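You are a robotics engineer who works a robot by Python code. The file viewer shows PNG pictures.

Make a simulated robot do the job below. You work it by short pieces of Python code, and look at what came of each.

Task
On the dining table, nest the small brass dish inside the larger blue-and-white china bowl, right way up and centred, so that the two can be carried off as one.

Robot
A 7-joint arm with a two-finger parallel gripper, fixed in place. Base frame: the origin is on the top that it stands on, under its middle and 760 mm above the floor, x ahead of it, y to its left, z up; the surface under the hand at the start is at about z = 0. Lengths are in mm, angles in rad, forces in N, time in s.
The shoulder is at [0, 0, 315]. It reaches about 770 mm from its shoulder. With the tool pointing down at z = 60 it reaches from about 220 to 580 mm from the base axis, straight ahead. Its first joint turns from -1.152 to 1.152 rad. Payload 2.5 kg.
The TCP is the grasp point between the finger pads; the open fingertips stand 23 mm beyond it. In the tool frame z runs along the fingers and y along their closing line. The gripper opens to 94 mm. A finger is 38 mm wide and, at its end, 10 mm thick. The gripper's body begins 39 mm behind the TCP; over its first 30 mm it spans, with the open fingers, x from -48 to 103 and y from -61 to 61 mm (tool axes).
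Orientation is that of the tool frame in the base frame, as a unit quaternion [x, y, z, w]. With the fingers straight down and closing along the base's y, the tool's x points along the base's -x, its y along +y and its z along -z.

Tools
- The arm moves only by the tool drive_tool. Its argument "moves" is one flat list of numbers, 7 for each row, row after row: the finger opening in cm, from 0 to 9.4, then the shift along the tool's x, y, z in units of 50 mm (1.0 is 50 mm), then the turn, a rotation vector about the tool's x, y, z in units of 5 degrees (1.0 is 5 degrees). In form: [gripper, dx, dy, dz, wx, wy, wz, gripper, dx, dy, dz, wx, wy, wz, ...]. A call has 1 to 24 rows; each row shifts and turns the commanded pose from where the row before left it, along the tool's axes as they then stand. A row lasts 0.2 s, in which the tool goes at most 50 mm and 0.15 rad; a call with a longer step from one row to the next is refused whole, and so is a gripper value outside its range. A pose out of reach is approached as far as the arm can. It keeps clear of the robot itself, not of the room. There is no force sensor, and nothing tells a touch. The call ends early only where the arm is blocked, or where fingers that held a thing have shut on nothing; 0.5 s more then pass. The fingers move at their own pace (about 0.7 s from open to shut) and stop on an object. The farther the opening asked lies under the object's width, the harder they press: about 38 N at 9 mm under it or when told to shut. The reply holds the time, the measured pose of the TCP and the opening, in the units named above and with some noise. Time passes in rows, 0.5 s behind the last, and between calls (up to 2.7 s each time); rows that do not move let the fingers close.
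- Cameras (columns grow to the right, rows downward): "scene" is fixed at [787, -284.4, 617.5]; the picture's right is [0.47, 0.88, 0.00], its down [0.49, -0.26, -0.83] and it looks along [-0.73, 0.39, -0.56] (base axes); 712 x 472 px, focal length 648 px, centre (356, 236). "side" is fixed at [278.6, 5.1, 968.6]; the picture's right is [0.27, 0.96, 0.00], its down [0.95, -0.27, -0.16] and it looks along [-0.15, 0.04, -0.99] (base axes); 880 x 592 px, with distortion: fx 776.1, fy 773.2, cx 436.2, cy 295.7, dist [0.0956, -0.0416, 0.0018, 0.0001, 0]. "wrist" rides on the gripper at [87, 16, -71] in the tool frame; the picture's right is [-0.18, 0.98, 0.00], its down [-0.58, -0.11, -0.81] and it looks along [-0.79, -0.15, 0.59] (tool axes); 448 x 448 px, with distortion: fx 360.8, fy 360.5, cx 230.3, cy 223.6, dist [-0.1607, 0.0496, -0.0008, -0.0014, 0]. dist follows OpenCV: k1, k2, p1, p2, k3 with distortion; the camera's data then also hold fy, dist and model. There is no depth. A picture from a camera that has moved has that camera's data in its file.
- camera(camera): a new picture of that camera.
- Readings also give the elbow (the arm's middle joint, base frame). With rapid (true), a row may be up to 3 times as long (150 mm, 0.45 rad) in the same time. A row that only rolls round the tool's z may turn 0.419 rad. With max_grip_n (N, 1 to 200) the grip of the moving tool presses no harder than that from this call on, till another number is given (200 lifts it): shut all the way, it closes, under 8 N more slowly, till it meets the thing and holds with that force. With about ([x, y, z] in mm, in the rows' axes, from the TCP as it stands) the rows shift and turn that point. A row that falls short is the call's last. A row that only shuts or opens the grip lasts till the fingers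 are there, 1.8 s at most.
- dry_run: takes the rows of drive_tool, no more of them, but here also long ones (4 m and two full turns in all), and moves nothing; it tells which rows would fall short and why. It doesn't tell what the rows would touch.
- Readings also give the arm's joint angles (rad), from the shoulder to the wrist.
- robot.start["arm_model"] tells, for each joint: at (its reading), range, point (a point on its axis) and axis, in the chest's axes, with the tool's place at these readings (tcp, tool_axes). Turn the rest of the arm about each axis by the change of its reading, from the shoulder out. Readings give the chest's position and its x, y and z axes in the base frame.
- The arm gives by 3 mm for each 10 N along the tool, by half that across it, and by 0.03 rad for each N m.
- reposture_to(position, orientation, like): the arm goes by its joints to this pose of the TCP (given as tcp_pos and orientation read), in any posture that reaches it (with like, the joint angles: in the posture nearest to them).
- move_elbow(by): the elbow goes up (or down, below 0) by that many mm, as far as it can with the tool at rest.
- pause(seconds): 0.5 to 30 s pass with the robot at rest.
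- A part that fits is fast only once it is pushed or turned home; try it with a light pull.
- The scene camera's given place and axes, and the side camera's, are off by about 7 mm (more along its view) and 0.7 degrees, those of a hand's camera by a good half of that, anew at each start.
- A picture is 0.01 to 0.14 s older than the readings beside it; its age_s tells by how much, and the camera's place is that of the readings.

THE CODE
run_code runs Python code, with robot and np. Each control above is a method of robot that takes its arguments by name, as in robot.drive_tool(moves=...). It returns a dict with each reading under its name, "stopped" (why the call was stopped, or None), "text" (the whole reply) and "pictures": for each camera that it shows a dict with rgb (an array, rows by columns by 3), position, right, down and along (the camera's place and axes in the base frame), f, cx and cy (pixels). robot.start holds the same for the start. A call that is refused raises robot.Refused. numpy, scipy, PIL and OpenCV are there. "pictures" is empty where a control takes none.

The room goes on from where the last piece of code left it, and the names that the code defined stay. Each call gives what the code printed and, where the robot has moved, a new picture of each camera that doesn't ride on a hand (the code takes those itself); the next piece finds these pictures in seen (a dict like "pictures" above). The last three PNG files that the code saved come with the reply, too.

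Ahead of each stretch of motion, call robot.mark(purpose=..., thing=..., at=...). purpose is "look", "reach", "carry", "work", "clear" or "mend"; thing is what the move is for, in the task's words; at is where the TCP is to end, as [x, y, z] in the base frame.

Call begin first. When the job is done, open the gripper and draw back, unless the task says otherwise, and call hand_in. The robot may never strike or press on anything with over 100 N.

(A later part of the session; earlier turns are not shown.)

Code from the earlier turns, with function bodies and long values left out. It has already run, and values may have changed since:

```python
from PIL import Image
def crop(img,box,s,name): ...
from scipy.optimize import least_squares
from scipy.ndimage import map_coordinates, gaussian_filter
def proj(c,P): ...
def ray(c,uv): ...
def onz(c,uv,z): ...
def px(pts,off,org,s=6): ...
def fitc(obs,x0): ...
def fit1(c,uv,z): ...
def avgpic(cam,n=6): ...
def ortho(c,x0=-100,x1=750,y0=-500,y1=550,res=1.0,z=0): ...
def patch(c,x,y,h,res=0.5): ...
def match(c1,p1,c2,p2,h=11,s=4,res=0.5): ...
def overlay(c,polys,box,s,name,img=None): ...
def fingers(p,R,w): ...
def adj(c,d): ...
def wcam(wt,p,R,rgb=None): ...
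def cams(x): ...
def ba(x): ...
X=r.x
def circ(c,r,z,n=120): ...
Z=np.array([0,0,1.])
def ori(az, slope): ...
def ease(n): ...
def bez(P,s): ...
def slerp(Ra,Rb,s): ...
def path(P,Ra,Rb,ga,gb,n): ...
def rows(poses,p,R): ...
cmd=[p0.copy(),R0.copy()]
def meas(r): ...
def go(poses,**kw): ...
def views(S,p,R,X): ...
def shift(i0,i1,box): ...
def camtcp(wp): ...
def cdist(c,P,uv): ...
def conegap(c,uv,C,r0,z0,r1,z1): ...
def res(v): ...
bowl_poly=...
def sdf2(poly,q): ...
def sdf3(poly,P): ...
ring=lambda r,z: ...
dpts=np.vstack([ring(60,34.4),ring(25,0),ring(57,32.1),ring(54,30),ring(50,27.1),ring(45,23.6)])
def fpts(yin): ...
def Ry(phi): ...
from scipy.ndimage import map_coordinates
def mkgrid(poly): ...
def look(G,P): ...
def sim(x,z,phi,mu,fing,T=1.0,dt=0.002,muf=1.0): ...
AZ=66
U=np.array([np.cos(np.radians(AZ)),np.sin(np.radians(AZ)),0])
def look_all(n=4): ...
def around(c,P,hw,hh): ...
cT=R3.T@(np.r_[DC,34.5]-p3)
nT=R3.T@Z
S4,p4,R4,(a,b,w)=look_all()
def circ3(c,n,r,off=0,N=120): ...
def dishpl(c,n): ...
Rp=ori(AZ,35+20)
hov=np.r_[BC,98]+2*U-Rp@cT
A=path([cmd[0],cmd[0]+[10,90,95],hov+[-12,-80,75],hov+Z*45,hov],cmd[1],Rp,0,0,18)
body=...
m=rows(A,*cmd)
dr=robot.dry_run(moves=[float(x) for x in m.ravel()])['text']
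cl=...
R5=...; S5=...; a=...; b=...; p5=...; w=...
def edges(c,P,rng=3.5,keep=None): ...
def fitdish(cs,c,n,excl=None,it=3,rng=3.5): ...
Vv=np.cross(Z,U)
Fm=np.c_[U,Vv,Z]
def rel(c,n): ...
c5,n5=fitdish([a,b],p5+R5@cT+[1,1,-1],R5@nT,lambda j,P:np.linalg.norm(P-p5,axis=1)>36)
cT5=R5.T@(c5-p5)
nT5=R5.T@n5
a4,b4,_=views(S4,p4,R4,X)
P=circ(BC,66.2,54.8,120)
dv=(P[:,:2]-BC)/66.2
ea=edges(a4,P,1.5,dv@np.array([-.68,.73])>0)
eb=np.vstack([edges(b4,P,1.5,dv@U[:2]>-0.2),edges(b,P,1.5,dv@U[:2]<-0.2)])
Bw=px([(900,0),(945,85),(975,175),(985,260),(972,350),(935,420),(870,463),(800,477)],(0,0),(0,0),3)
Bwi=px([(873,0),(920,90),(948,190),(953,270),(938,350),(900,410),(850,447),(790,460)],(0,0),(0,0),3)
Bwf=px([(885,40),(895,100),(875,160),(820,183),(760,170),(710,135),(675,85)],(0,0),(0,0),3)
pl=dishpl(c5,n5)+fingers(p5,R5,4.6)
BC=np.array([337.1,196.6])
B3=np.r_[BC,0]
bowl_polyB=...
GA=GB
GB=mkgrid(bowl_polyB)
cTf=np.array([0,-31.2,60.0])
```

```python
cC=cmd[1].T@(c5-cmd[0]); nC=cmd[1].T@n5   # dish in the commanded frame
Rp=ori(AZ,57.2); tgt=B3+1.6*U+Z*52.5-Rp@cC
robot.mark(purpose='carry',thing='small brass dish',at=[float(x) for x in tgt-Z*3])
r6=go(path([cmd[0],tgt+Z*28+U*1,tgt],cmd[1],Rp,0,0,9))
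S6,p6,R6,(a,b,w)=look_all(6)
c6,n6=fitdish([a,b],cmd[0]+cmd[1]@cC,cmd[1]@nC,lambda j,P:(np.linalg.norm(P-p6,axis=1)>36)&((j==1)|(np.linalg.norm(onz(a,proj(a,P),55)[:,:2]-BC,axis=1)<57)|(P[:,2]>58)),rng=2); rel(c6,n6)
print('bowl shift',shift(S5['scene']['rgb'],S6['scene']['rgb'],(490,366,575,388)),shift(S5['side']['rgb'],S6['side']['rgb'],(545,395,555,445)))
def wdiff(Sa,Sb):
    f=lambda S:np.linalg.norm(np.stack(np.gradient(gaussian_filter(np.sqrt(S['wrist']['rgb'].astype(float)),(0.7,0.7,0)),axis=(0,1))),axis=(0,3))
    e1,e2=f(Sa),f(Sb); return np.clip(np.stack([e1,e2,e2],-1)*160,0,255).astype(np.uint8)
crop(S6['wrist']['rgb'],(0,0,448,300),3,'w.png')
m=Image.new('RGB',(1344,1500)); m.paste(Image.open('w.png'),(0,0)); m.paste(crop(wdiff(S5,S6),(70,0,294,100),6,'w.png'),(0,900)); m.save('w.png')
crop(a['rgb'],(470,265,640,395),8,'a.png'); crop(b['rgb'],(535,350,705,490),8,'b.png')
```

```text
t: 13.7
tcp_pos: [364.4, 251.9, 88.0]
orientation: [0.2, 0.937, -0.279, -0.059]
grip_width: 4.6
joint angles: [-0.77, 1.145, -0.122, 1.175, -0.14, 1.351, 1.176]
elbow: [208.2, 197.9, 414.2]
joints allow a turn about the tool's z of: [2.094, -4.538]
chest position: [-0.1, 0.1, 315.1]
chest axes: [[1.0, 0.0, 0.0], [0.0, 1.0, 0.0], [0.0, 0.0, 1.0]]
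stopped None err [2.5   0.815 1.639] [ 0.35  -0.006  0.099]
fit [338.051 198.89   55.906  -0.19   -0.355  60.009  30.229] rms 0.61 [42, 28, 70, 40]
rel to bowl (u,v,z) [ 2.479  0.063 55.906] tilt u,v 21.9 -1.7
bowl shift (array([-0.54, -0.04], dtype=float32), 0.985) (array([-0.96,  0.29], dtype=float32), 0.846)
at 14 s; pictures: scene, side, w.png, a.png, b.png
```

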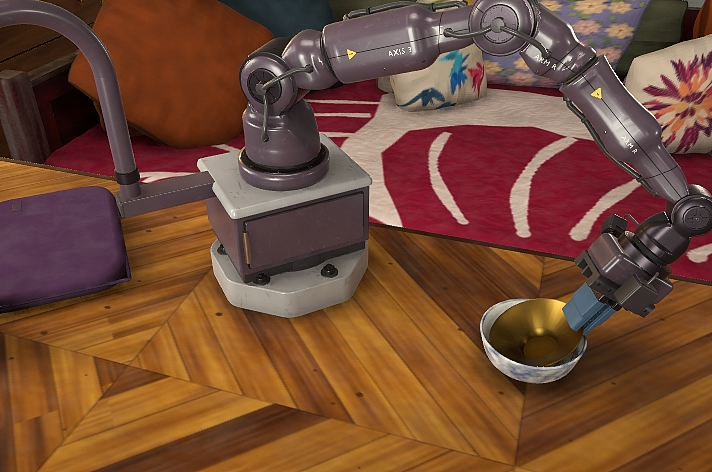

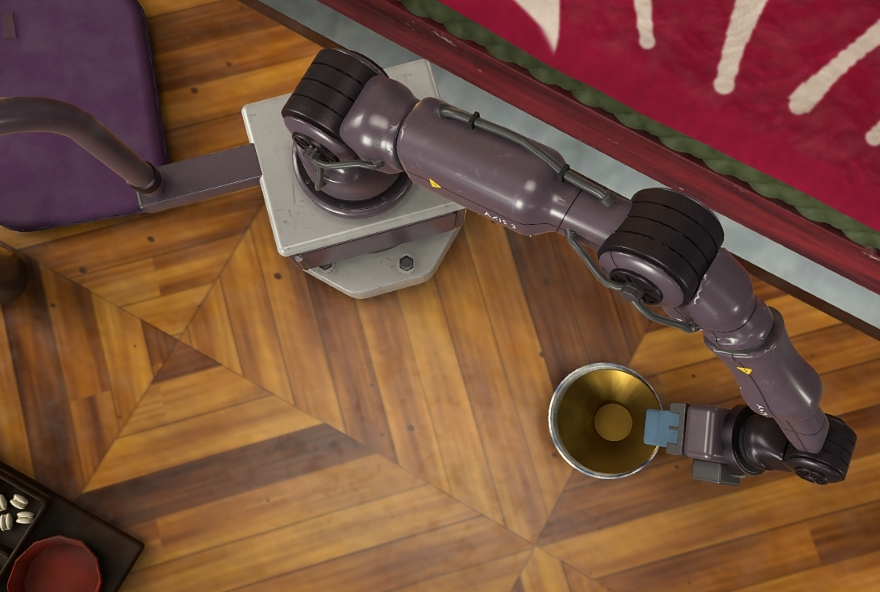

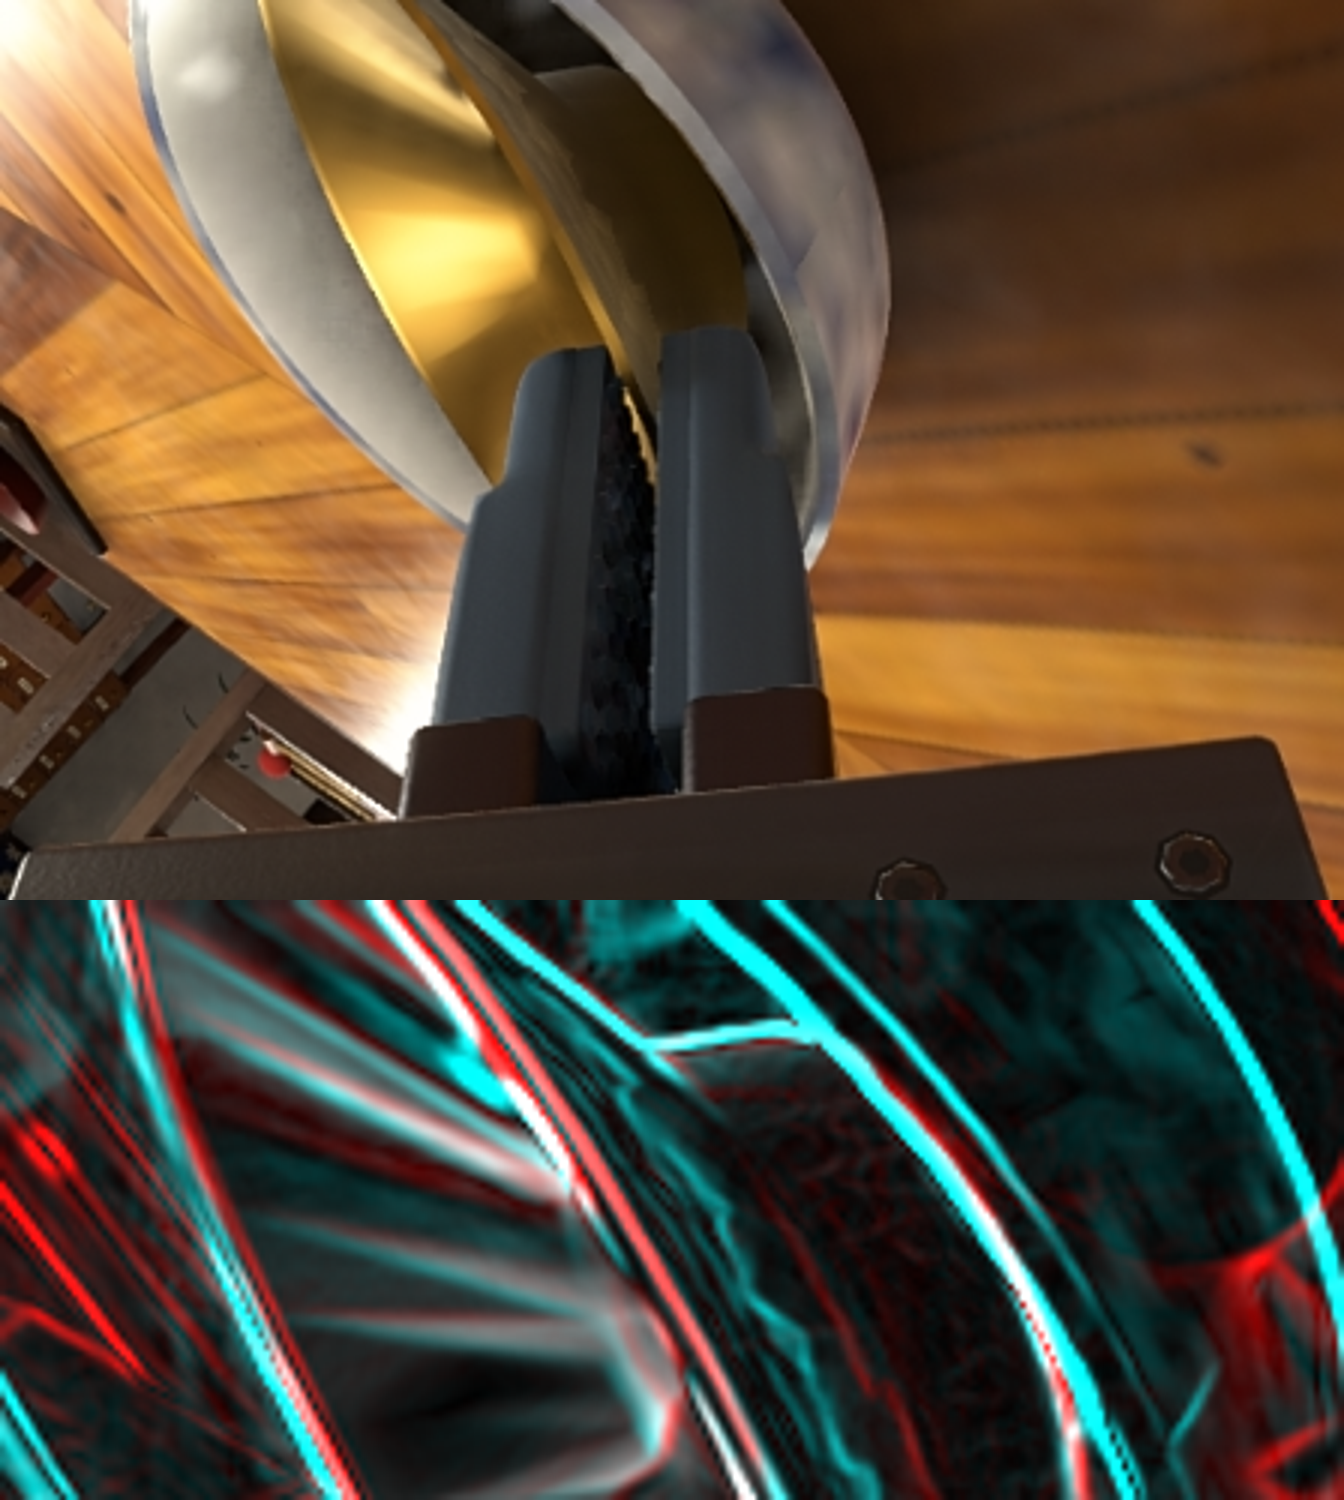

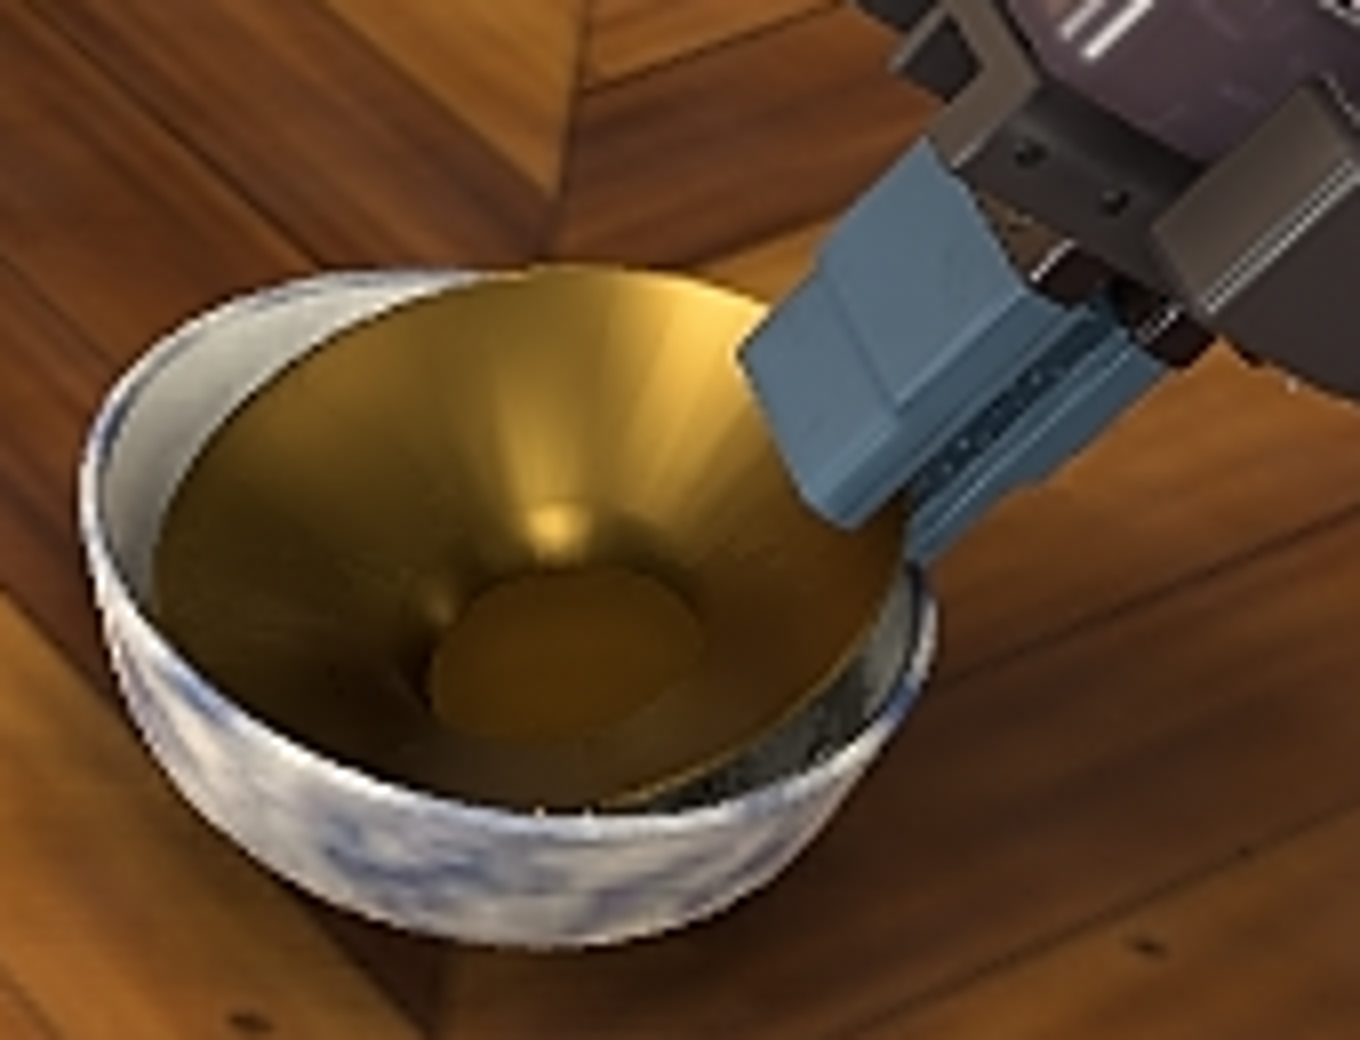

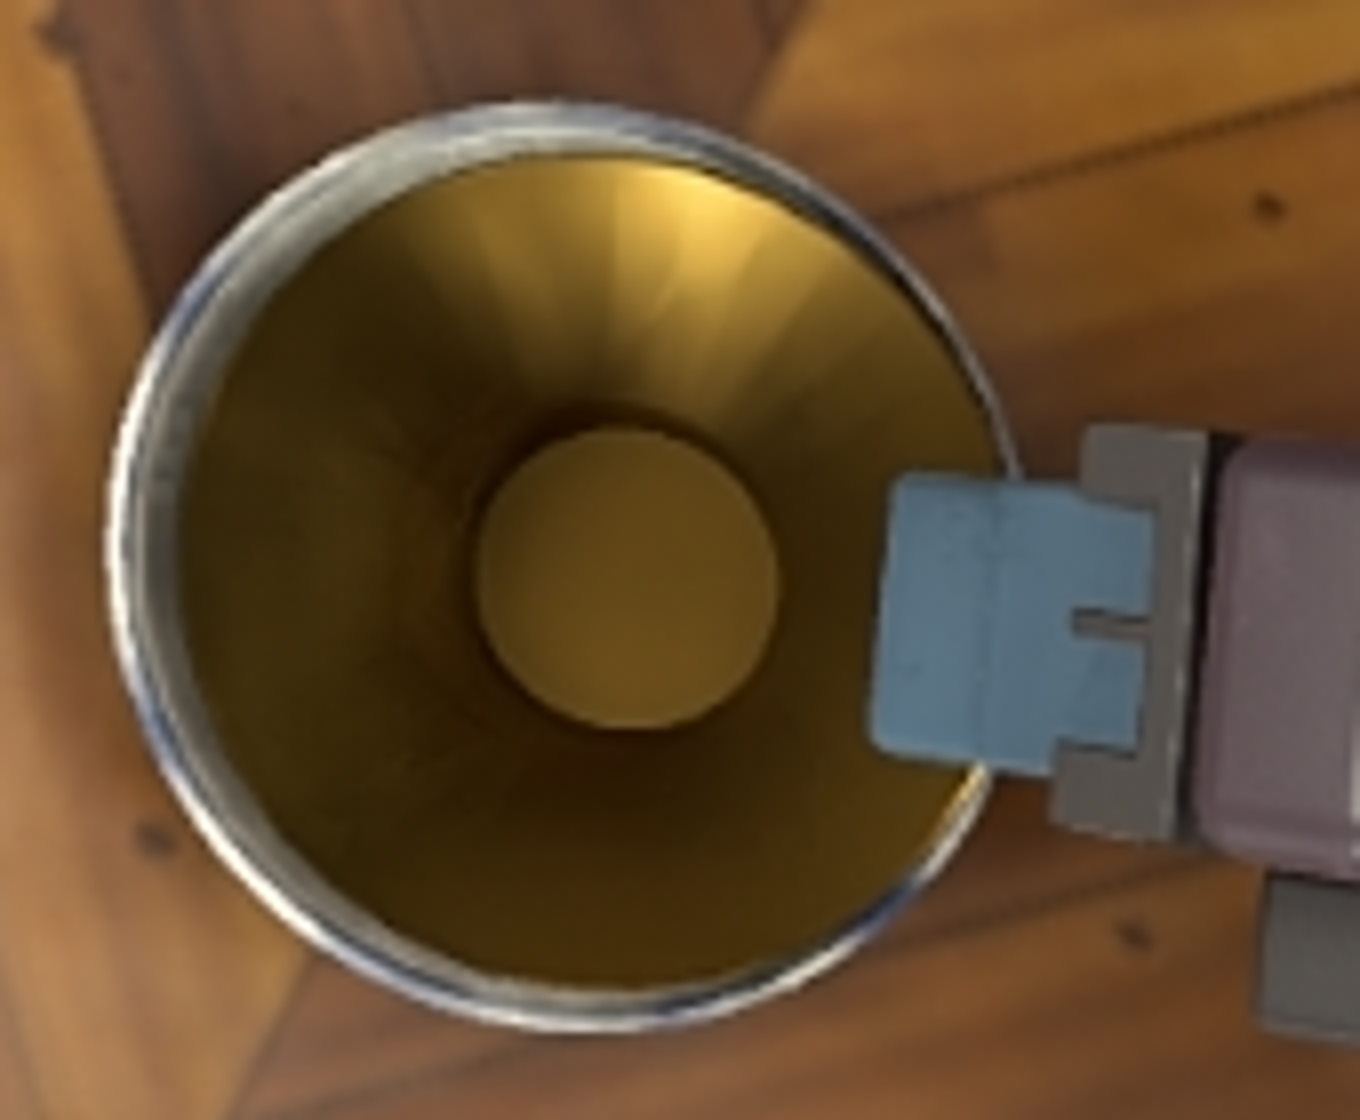

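```python
print(Fm.T@(p6-cmd[0]), Fm.T@(p5-hov))
def fitbowl(a,b,ka,kb,c0=None):
    x=np.r_[BC if c0 is None else c0,55.3,0,0]
    for k in range(2):
        P=circ(x[:2],66.1,x[2],120); dv=(P[:,:2]-x[:2])/66.1; P[:,2]-=66.1*dv@x[3:5]
        ea=edges(a,P,1.6,ka(dv)); eb=edges(b,P,1.6,kb(dv))
        f=lambda x:np.r_[cdist(a,circ3(x[:3],np.r_[x[3:5],1],66.1,0,600),ea),cdist(b,circ3(x[:3],np.r_[x[3:5],1],66.1,0,600),eb),x[3:5]/0.02,(x[2]-55.3)/0.5]
        r=least_squares(f,x,loss='soft_l1',f_scale=0.4,x_scale=[1,1,1,.02,.02]); x=r.x
    print('bowl',Fm.T@(x[:3]-B3),np.degrees(x[3:5]),len(ea),len(eb),np.sqrt(np.mean(r.fun**2)).round(2)); return x
xb=fitbowl(a,b,lambda d:(d@[-.68,.73]>0)&(d@U[:2]<-0.1),lambda d:d@U[:2]<0.85,BC-U[:2])
def ediff(Sa,Sb,k,g=130):
    f=lambda S:np.linalg.norm(np.stack(np.gradient(gaussian_filter(np.sqrt(S[k]['rgb'].astype(float)),(0.5,0.5,0)),axis=(0,1))),axis=(0,3))
    e1,e2=f(Sa),f(Sb); return np.clip(np.stack([e1,e2,e2],-1)*g,0,255).astype(np.uint8)
crop(ediff(S4,S6,'scene',60),(470,285,610,395),9,'a.png')
pl=dishpl(c6,n6)[:1]+[(circ(xb[:2],66.1,55.3),(0,255,0)),(circ(xb[:2],61.5,55.3),(0,255,0))]
overlay(b,pl,(540,355,680,485),9,'b.png'); overlay(w,pl,(0,0,448,260),3,'w.png')
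```

```text
[0.38  1.156 2.501] [-0.532  1.552 -0.299]
bowl [-1.246 -0.077 54.931] [-0.095  2.001] 20 94 0.48
at 14 s; pictures: a.png, b.png, w.png
```

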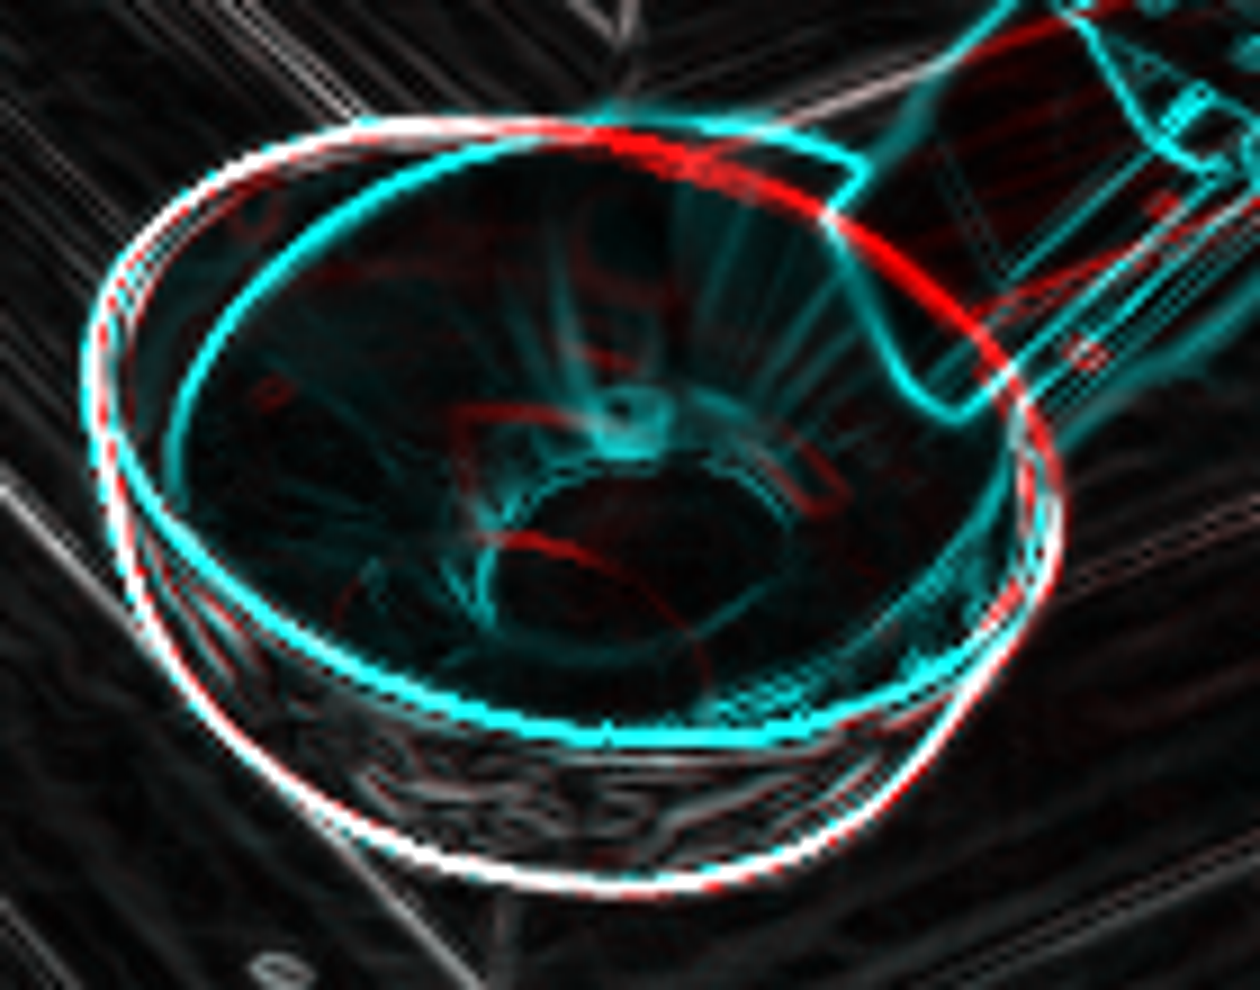

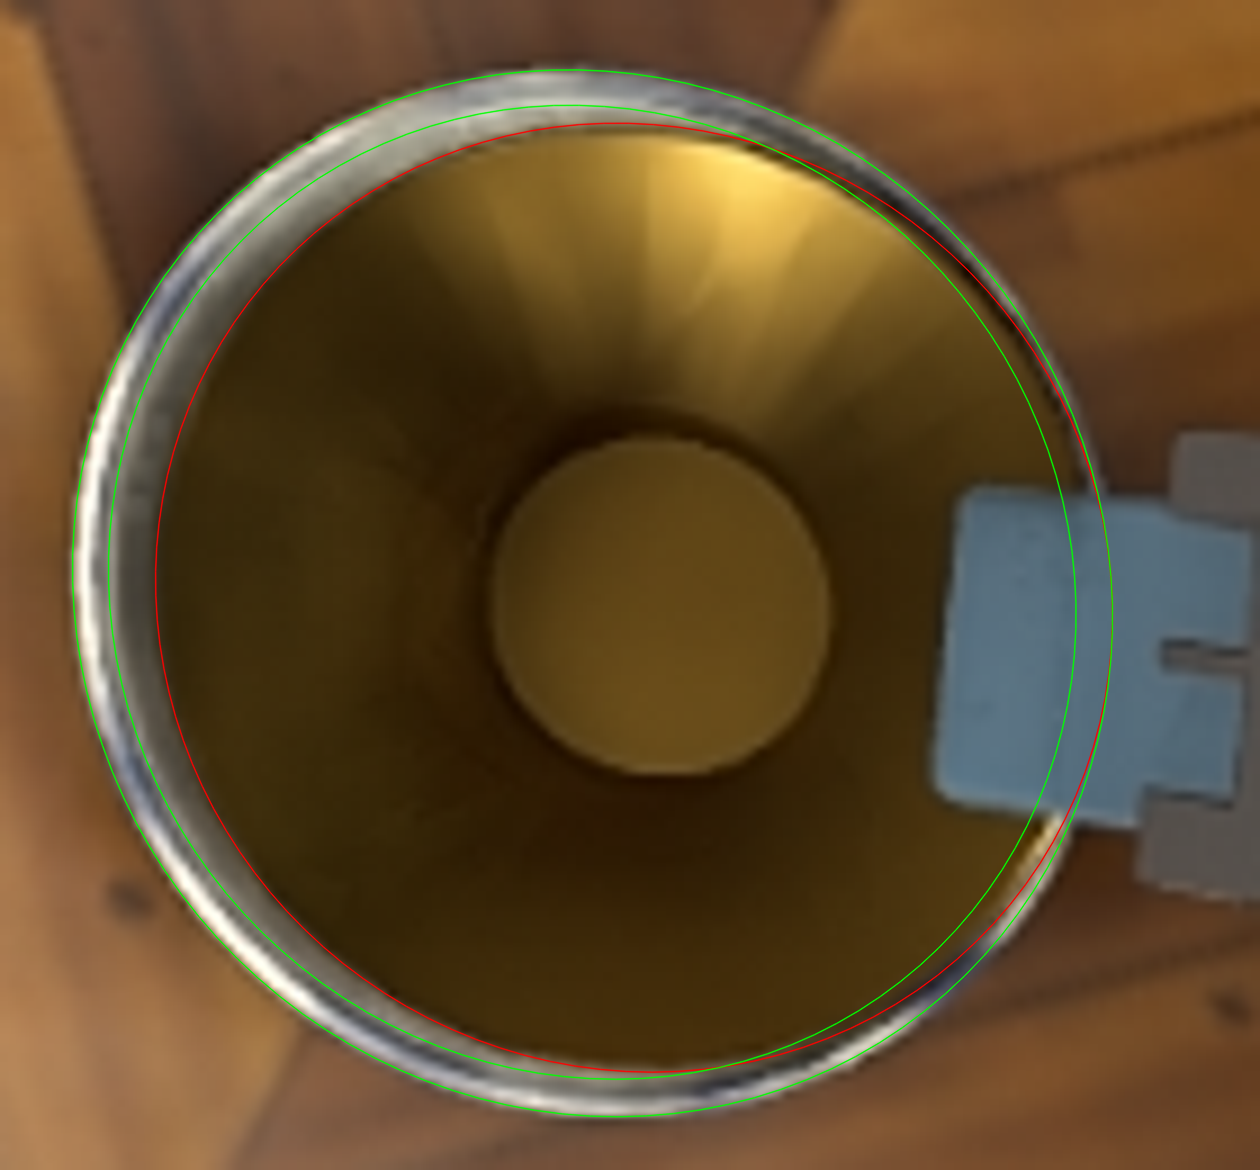

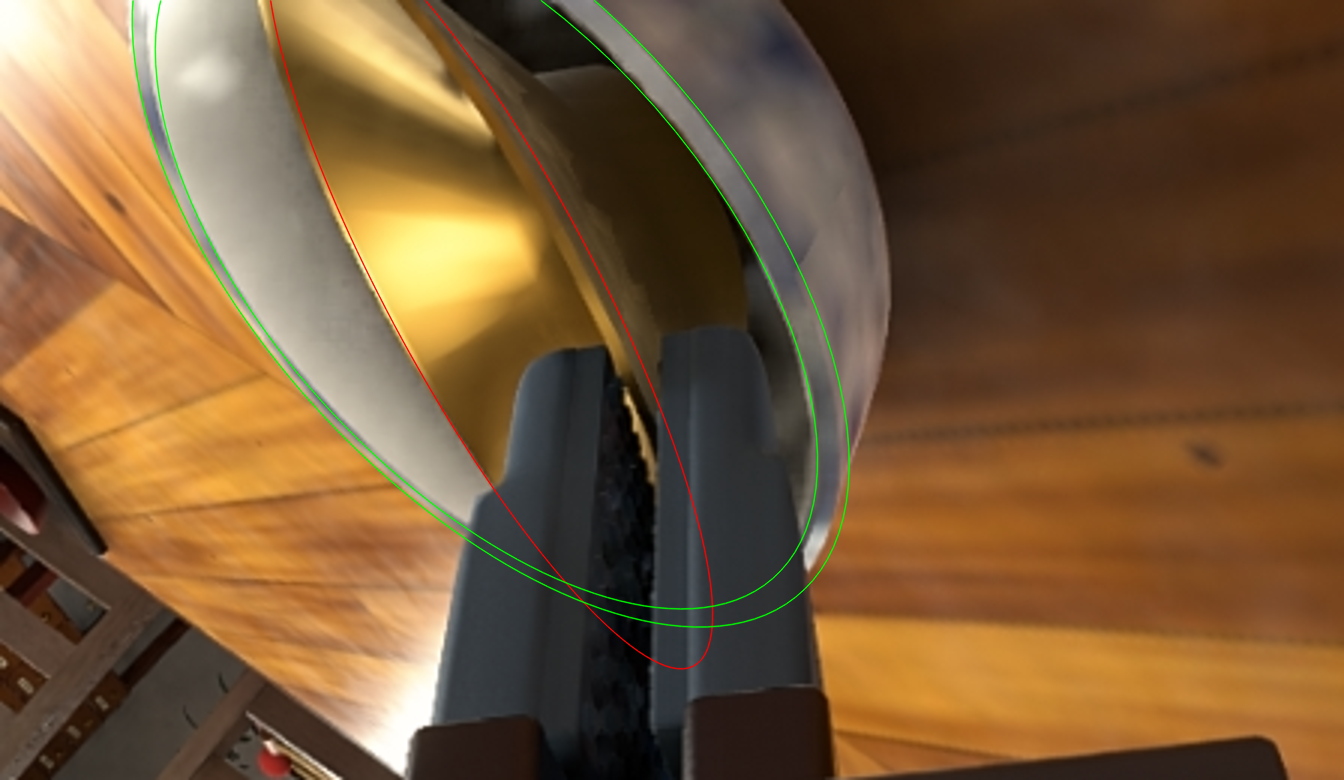

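```python
B3n=np.r_[xb[:2],0]
Rq=ori(AZ,49.5); tq=B3n+0.7*U+Z*58-Rq@cC
print('finger gap',look(GB,(tq+fpts(2.4)@Rq.T+U*0.5-B3n))[0].min(),look(GB,(tq+fpts(4)@Rq.T+U*0.5-B3n))[0].min(),tq-cmd[0])
robot.mark(purpose='carry',thing='small brass dish',at=[float(x) for x in tq])
r7=go(path([cmd[0],tq],cmd[1],Rq,0,0,5))
def survey(cg,ng,xg,near=True):
    S,p,R,(a,b,w)=look_all(6); tip=p+R[:,2]*12
    c,n=fitdish([a,b],cg,ng,lambda j,P:(np.linalg.norm(P-tip,axis=1)>33)&((j==1)|(np.linalg.norm(onz(a,proj(a,P),55)[:,:2]-BC,axis=1)<57)|(P[:,2]>58)),rng=2)
    x=fitbowl(a,b,lambda d:(d@[-.68,.73]>0)&(d@U[:2]<-0.1),lambda d:d@U[:2]<0.5,xg[:2])
    rel(c-np.r_[x[:2]-BC,0],n); print('tcp err uvz',Fm.T@(p-cmd[0]))
    crop(w['rgb'],(0,0,448,280),3,'w.png'); overlay(a,dishpl(c,n)[:1],(470,265,640,395),8,'a.png'); overlay(b,dishpl(c,n)[:1],(535,350,705,490),8,'b.png')
    return S,p,R,c,n,x
S7,p7,R7,c7,n7,xb7=survey(cmd[0]+cmd[1]@cC,cmd[1]@nC,xb)
m=Image.new('RGB',(1344,1440)); m.paste(Image.open('w.png'),(0,0)); m.paste(crop(wdiff(S5,S7),(70,0,294,100),6,'w.png'),(0,840)); m.save('w.png')
```

```text
finger gap 3.254315343880631 2.168328164324891 [ 0.829  1.673 -2.612]
t: 15.2
tcp_pos: [362.7, 252.6, 84.3]
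orientation: [0.195, 0.918, -0.339, -0.073]
grip_width: 4.6
joint angles: [-0.785, 1.248, -0.138, 1.025, -0.159, 1.518, 1.178]
elbow: [207.2, 203.7, 383.8]
joints allow a turn about the tool's z of: [2.094, -4.538]
chest position: [-0.1, 0.1, 315.1]
chest axes: [[1.0, 0.0, 0.0], [0.0, 1.0, 0.0], [0.0, 0.0, 1.0]]
stopped None err [-0.029 -0.158  0.55 ] [ 0.059  0.094 -0.05 ]
fit [337.044 196.204  58.338  -0.136  -0.249  59.675  30.63 ] rms 0.65 [40, 28, 64, 40]
bowl [-1.851  0.383 55.269] [-0.111 -0.096] 20 64 0.14
rel to bowl (u,v,z) [ 1.467 -0.493 58.338] tilt u,v 15.8 -1.3
tcp err uvz [1.46  0.465 0.041]
at 15 s; pictures: scene, side, a.png, b.png, w.png
```

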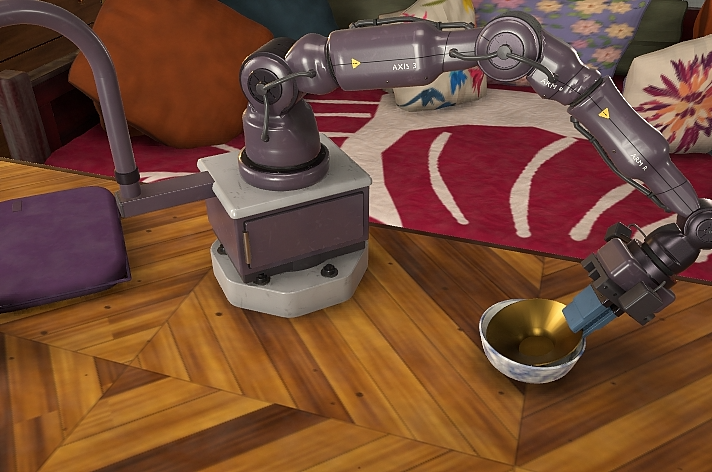

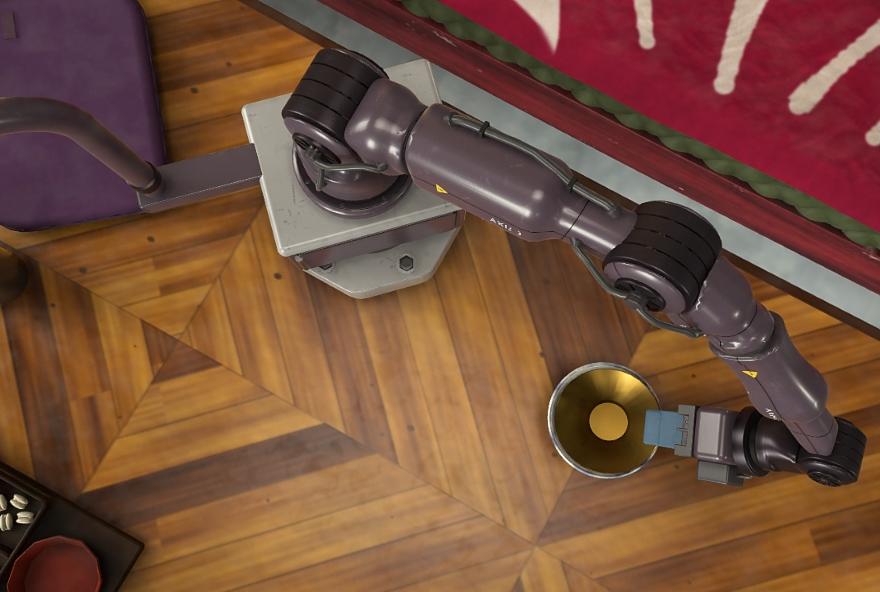

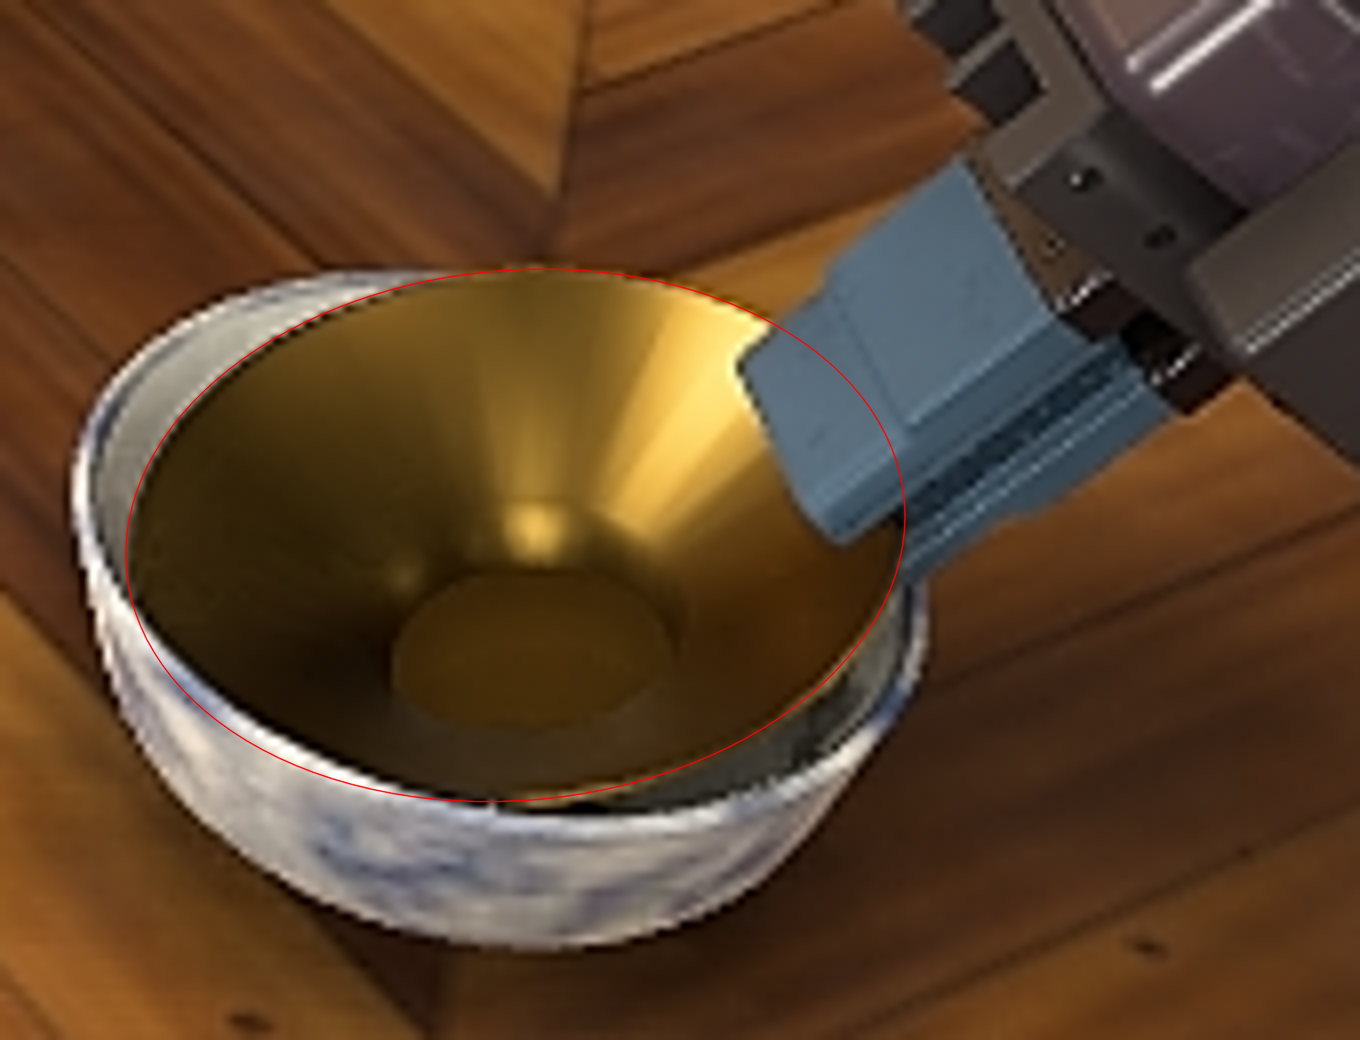

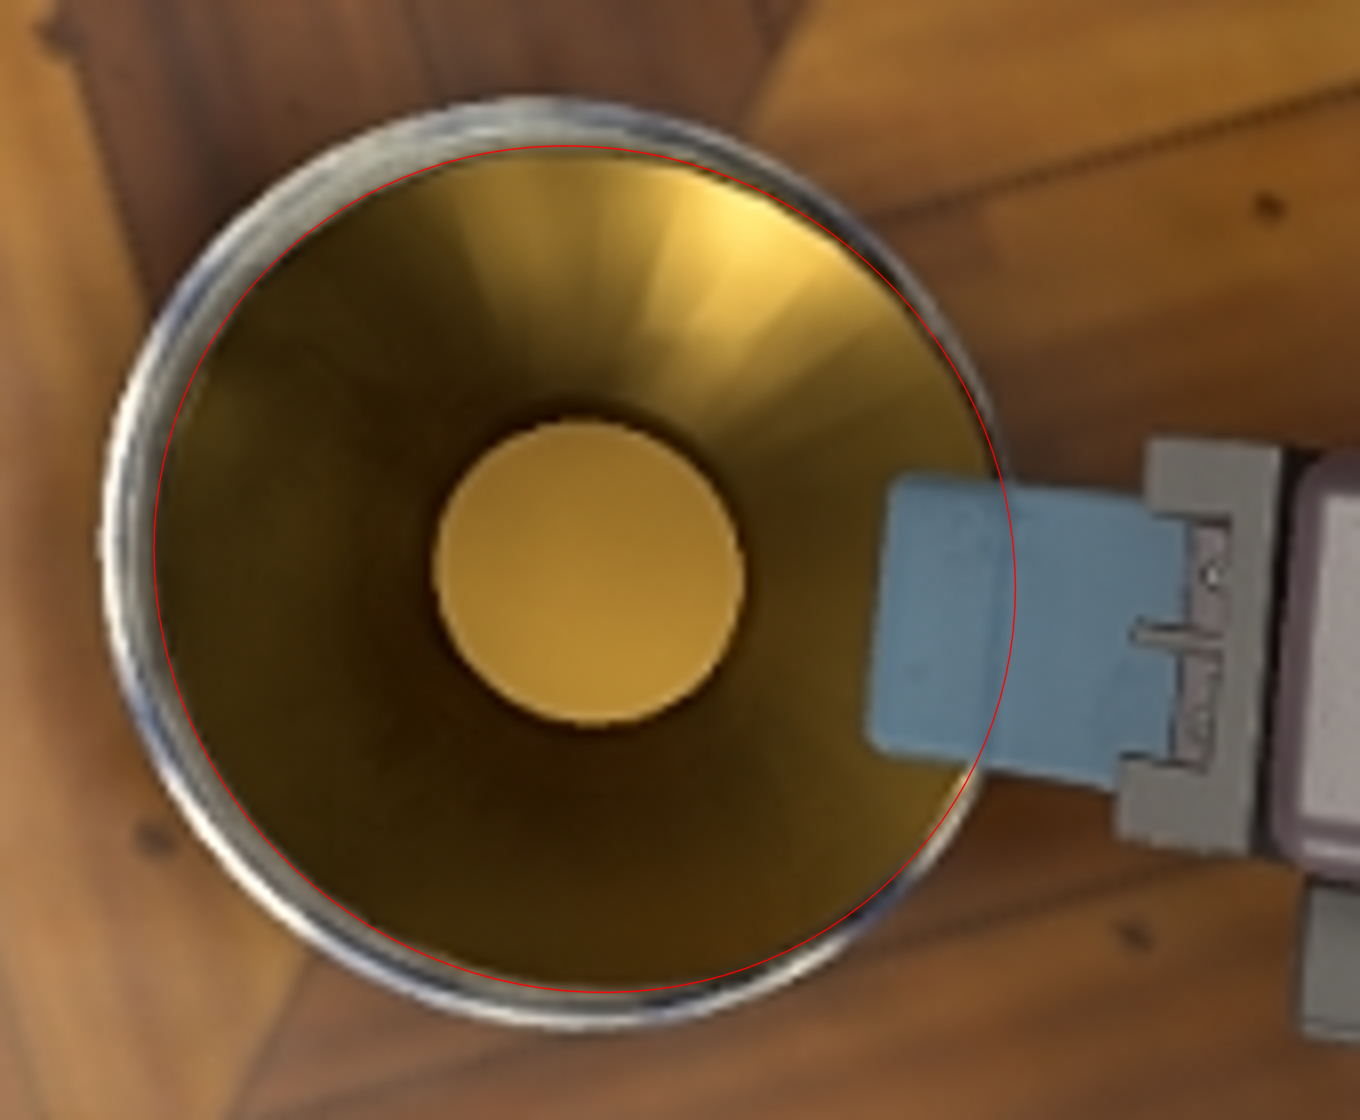

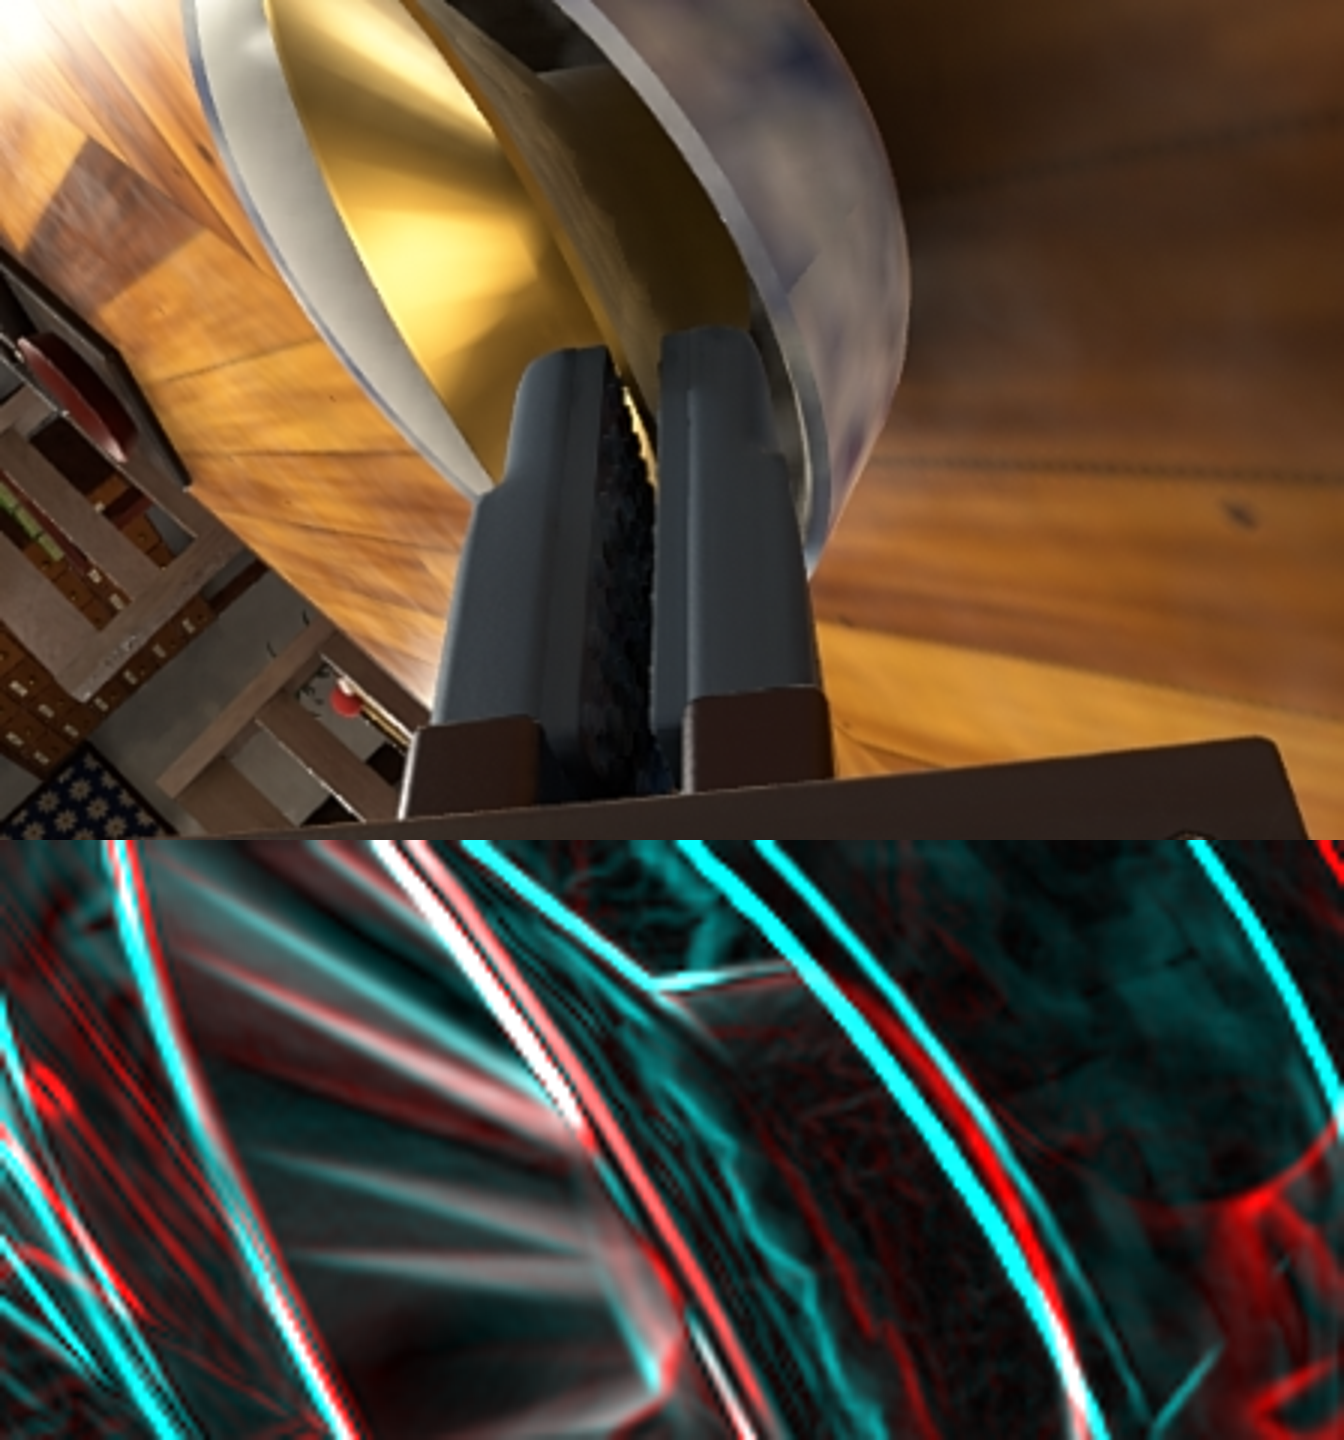

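```python
B3n=np.r_[xb7[:2],0]
corner0=cmd[0]+cmd[1]@np.array([0,8.5/2+10,23]); inner0=cmd[0]+cmd[1]@np.array([0,-2.3,23])
print(Fm.T@(corner0-B3n),Fm.T@(inner0-B3n))
Re=ori(AZ,78); corner1=inner0-1.5*U+0.3*Z+Re[:,1]*38
A=[(cmd[0].copy(),cmd[1].copy(),8.5)]
for s in [0.16,0.37,0.6,0.82,1.0]:
    S=ori(AZ,49.5+28.5*s); wd=8.5+19.5*s; cn=corner0+(corner1-corner0)*s+Z*1.0*np.sin(np.pi*s)
    q=cn-S@np.array([0,wd/2+10,23]); A.append((q,S,wd))
    print(round(wd,1),Fm.T@(cn-B3n),Fm.T@(q+S@np.array([0,-wd/2,23])-B3n),look(GB,(q+fpts(wd/2+2)@S.T+U*1-B3n))[0].min().round(1))
robot.mark(purpose='carry',thing='small brass dish',at=[float(x) for x in A[-1][0]])
r8=go(A)
S8,p8,R8,(a,b,w)=look_all(6)
crop(w['rgb'],(0,0,448,280),3,'w.png'); crop(a['rgb'],(470,265,640,395),8,'a.png'); crop(b['rgb'],(535,350,705,490),8,'b.png')
```

```text
[59.477 -0.956 57.006] [46.892 -0.956 67.754]
11.6 [63.171 -0.956 57.991] [45.667 -0.956 70.681] 1.8
15.7 [68.019 -0.956 59.088] [45.739 -0.956 71.928] 5.6
20.2 [73.328 -0.956 59.846] [45.612 -0.956 71.839] 8.1
24.5 [78.407 -0.956 60.123] [45.447 -0.956 70.282] 9.4
28.0 [82.562 -0.956 60.154] [45.392 -0.956 68.054] 11.8
t: 16.9
tcp_pos: [362.5, 252.8, 87.3]
orientation: [0.207, 0.973, -0.101, -0.02]
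grip_width: 27.5
joint angles: [-0.672, 0.946, -0.033, 1.503, -0.094, 0.876, 1.134]
elbow: [203.6, 160.2, 469.2]
joints allow a turn about the tool's z of: [2.269, -4.712]
chest position: [-0.1, 0.1, 315.1]
chest axes: [[1.0, 0.0, 0.0], [0.0, 1.0, 0.0], [0.0, 0.0, 1.0]]
stopped None err [-0.347 -0.223 -0.341] [-0.183 -0.162  0.038]
at 17 s; pictures: scene, side, w.png, a.png, b.png
```

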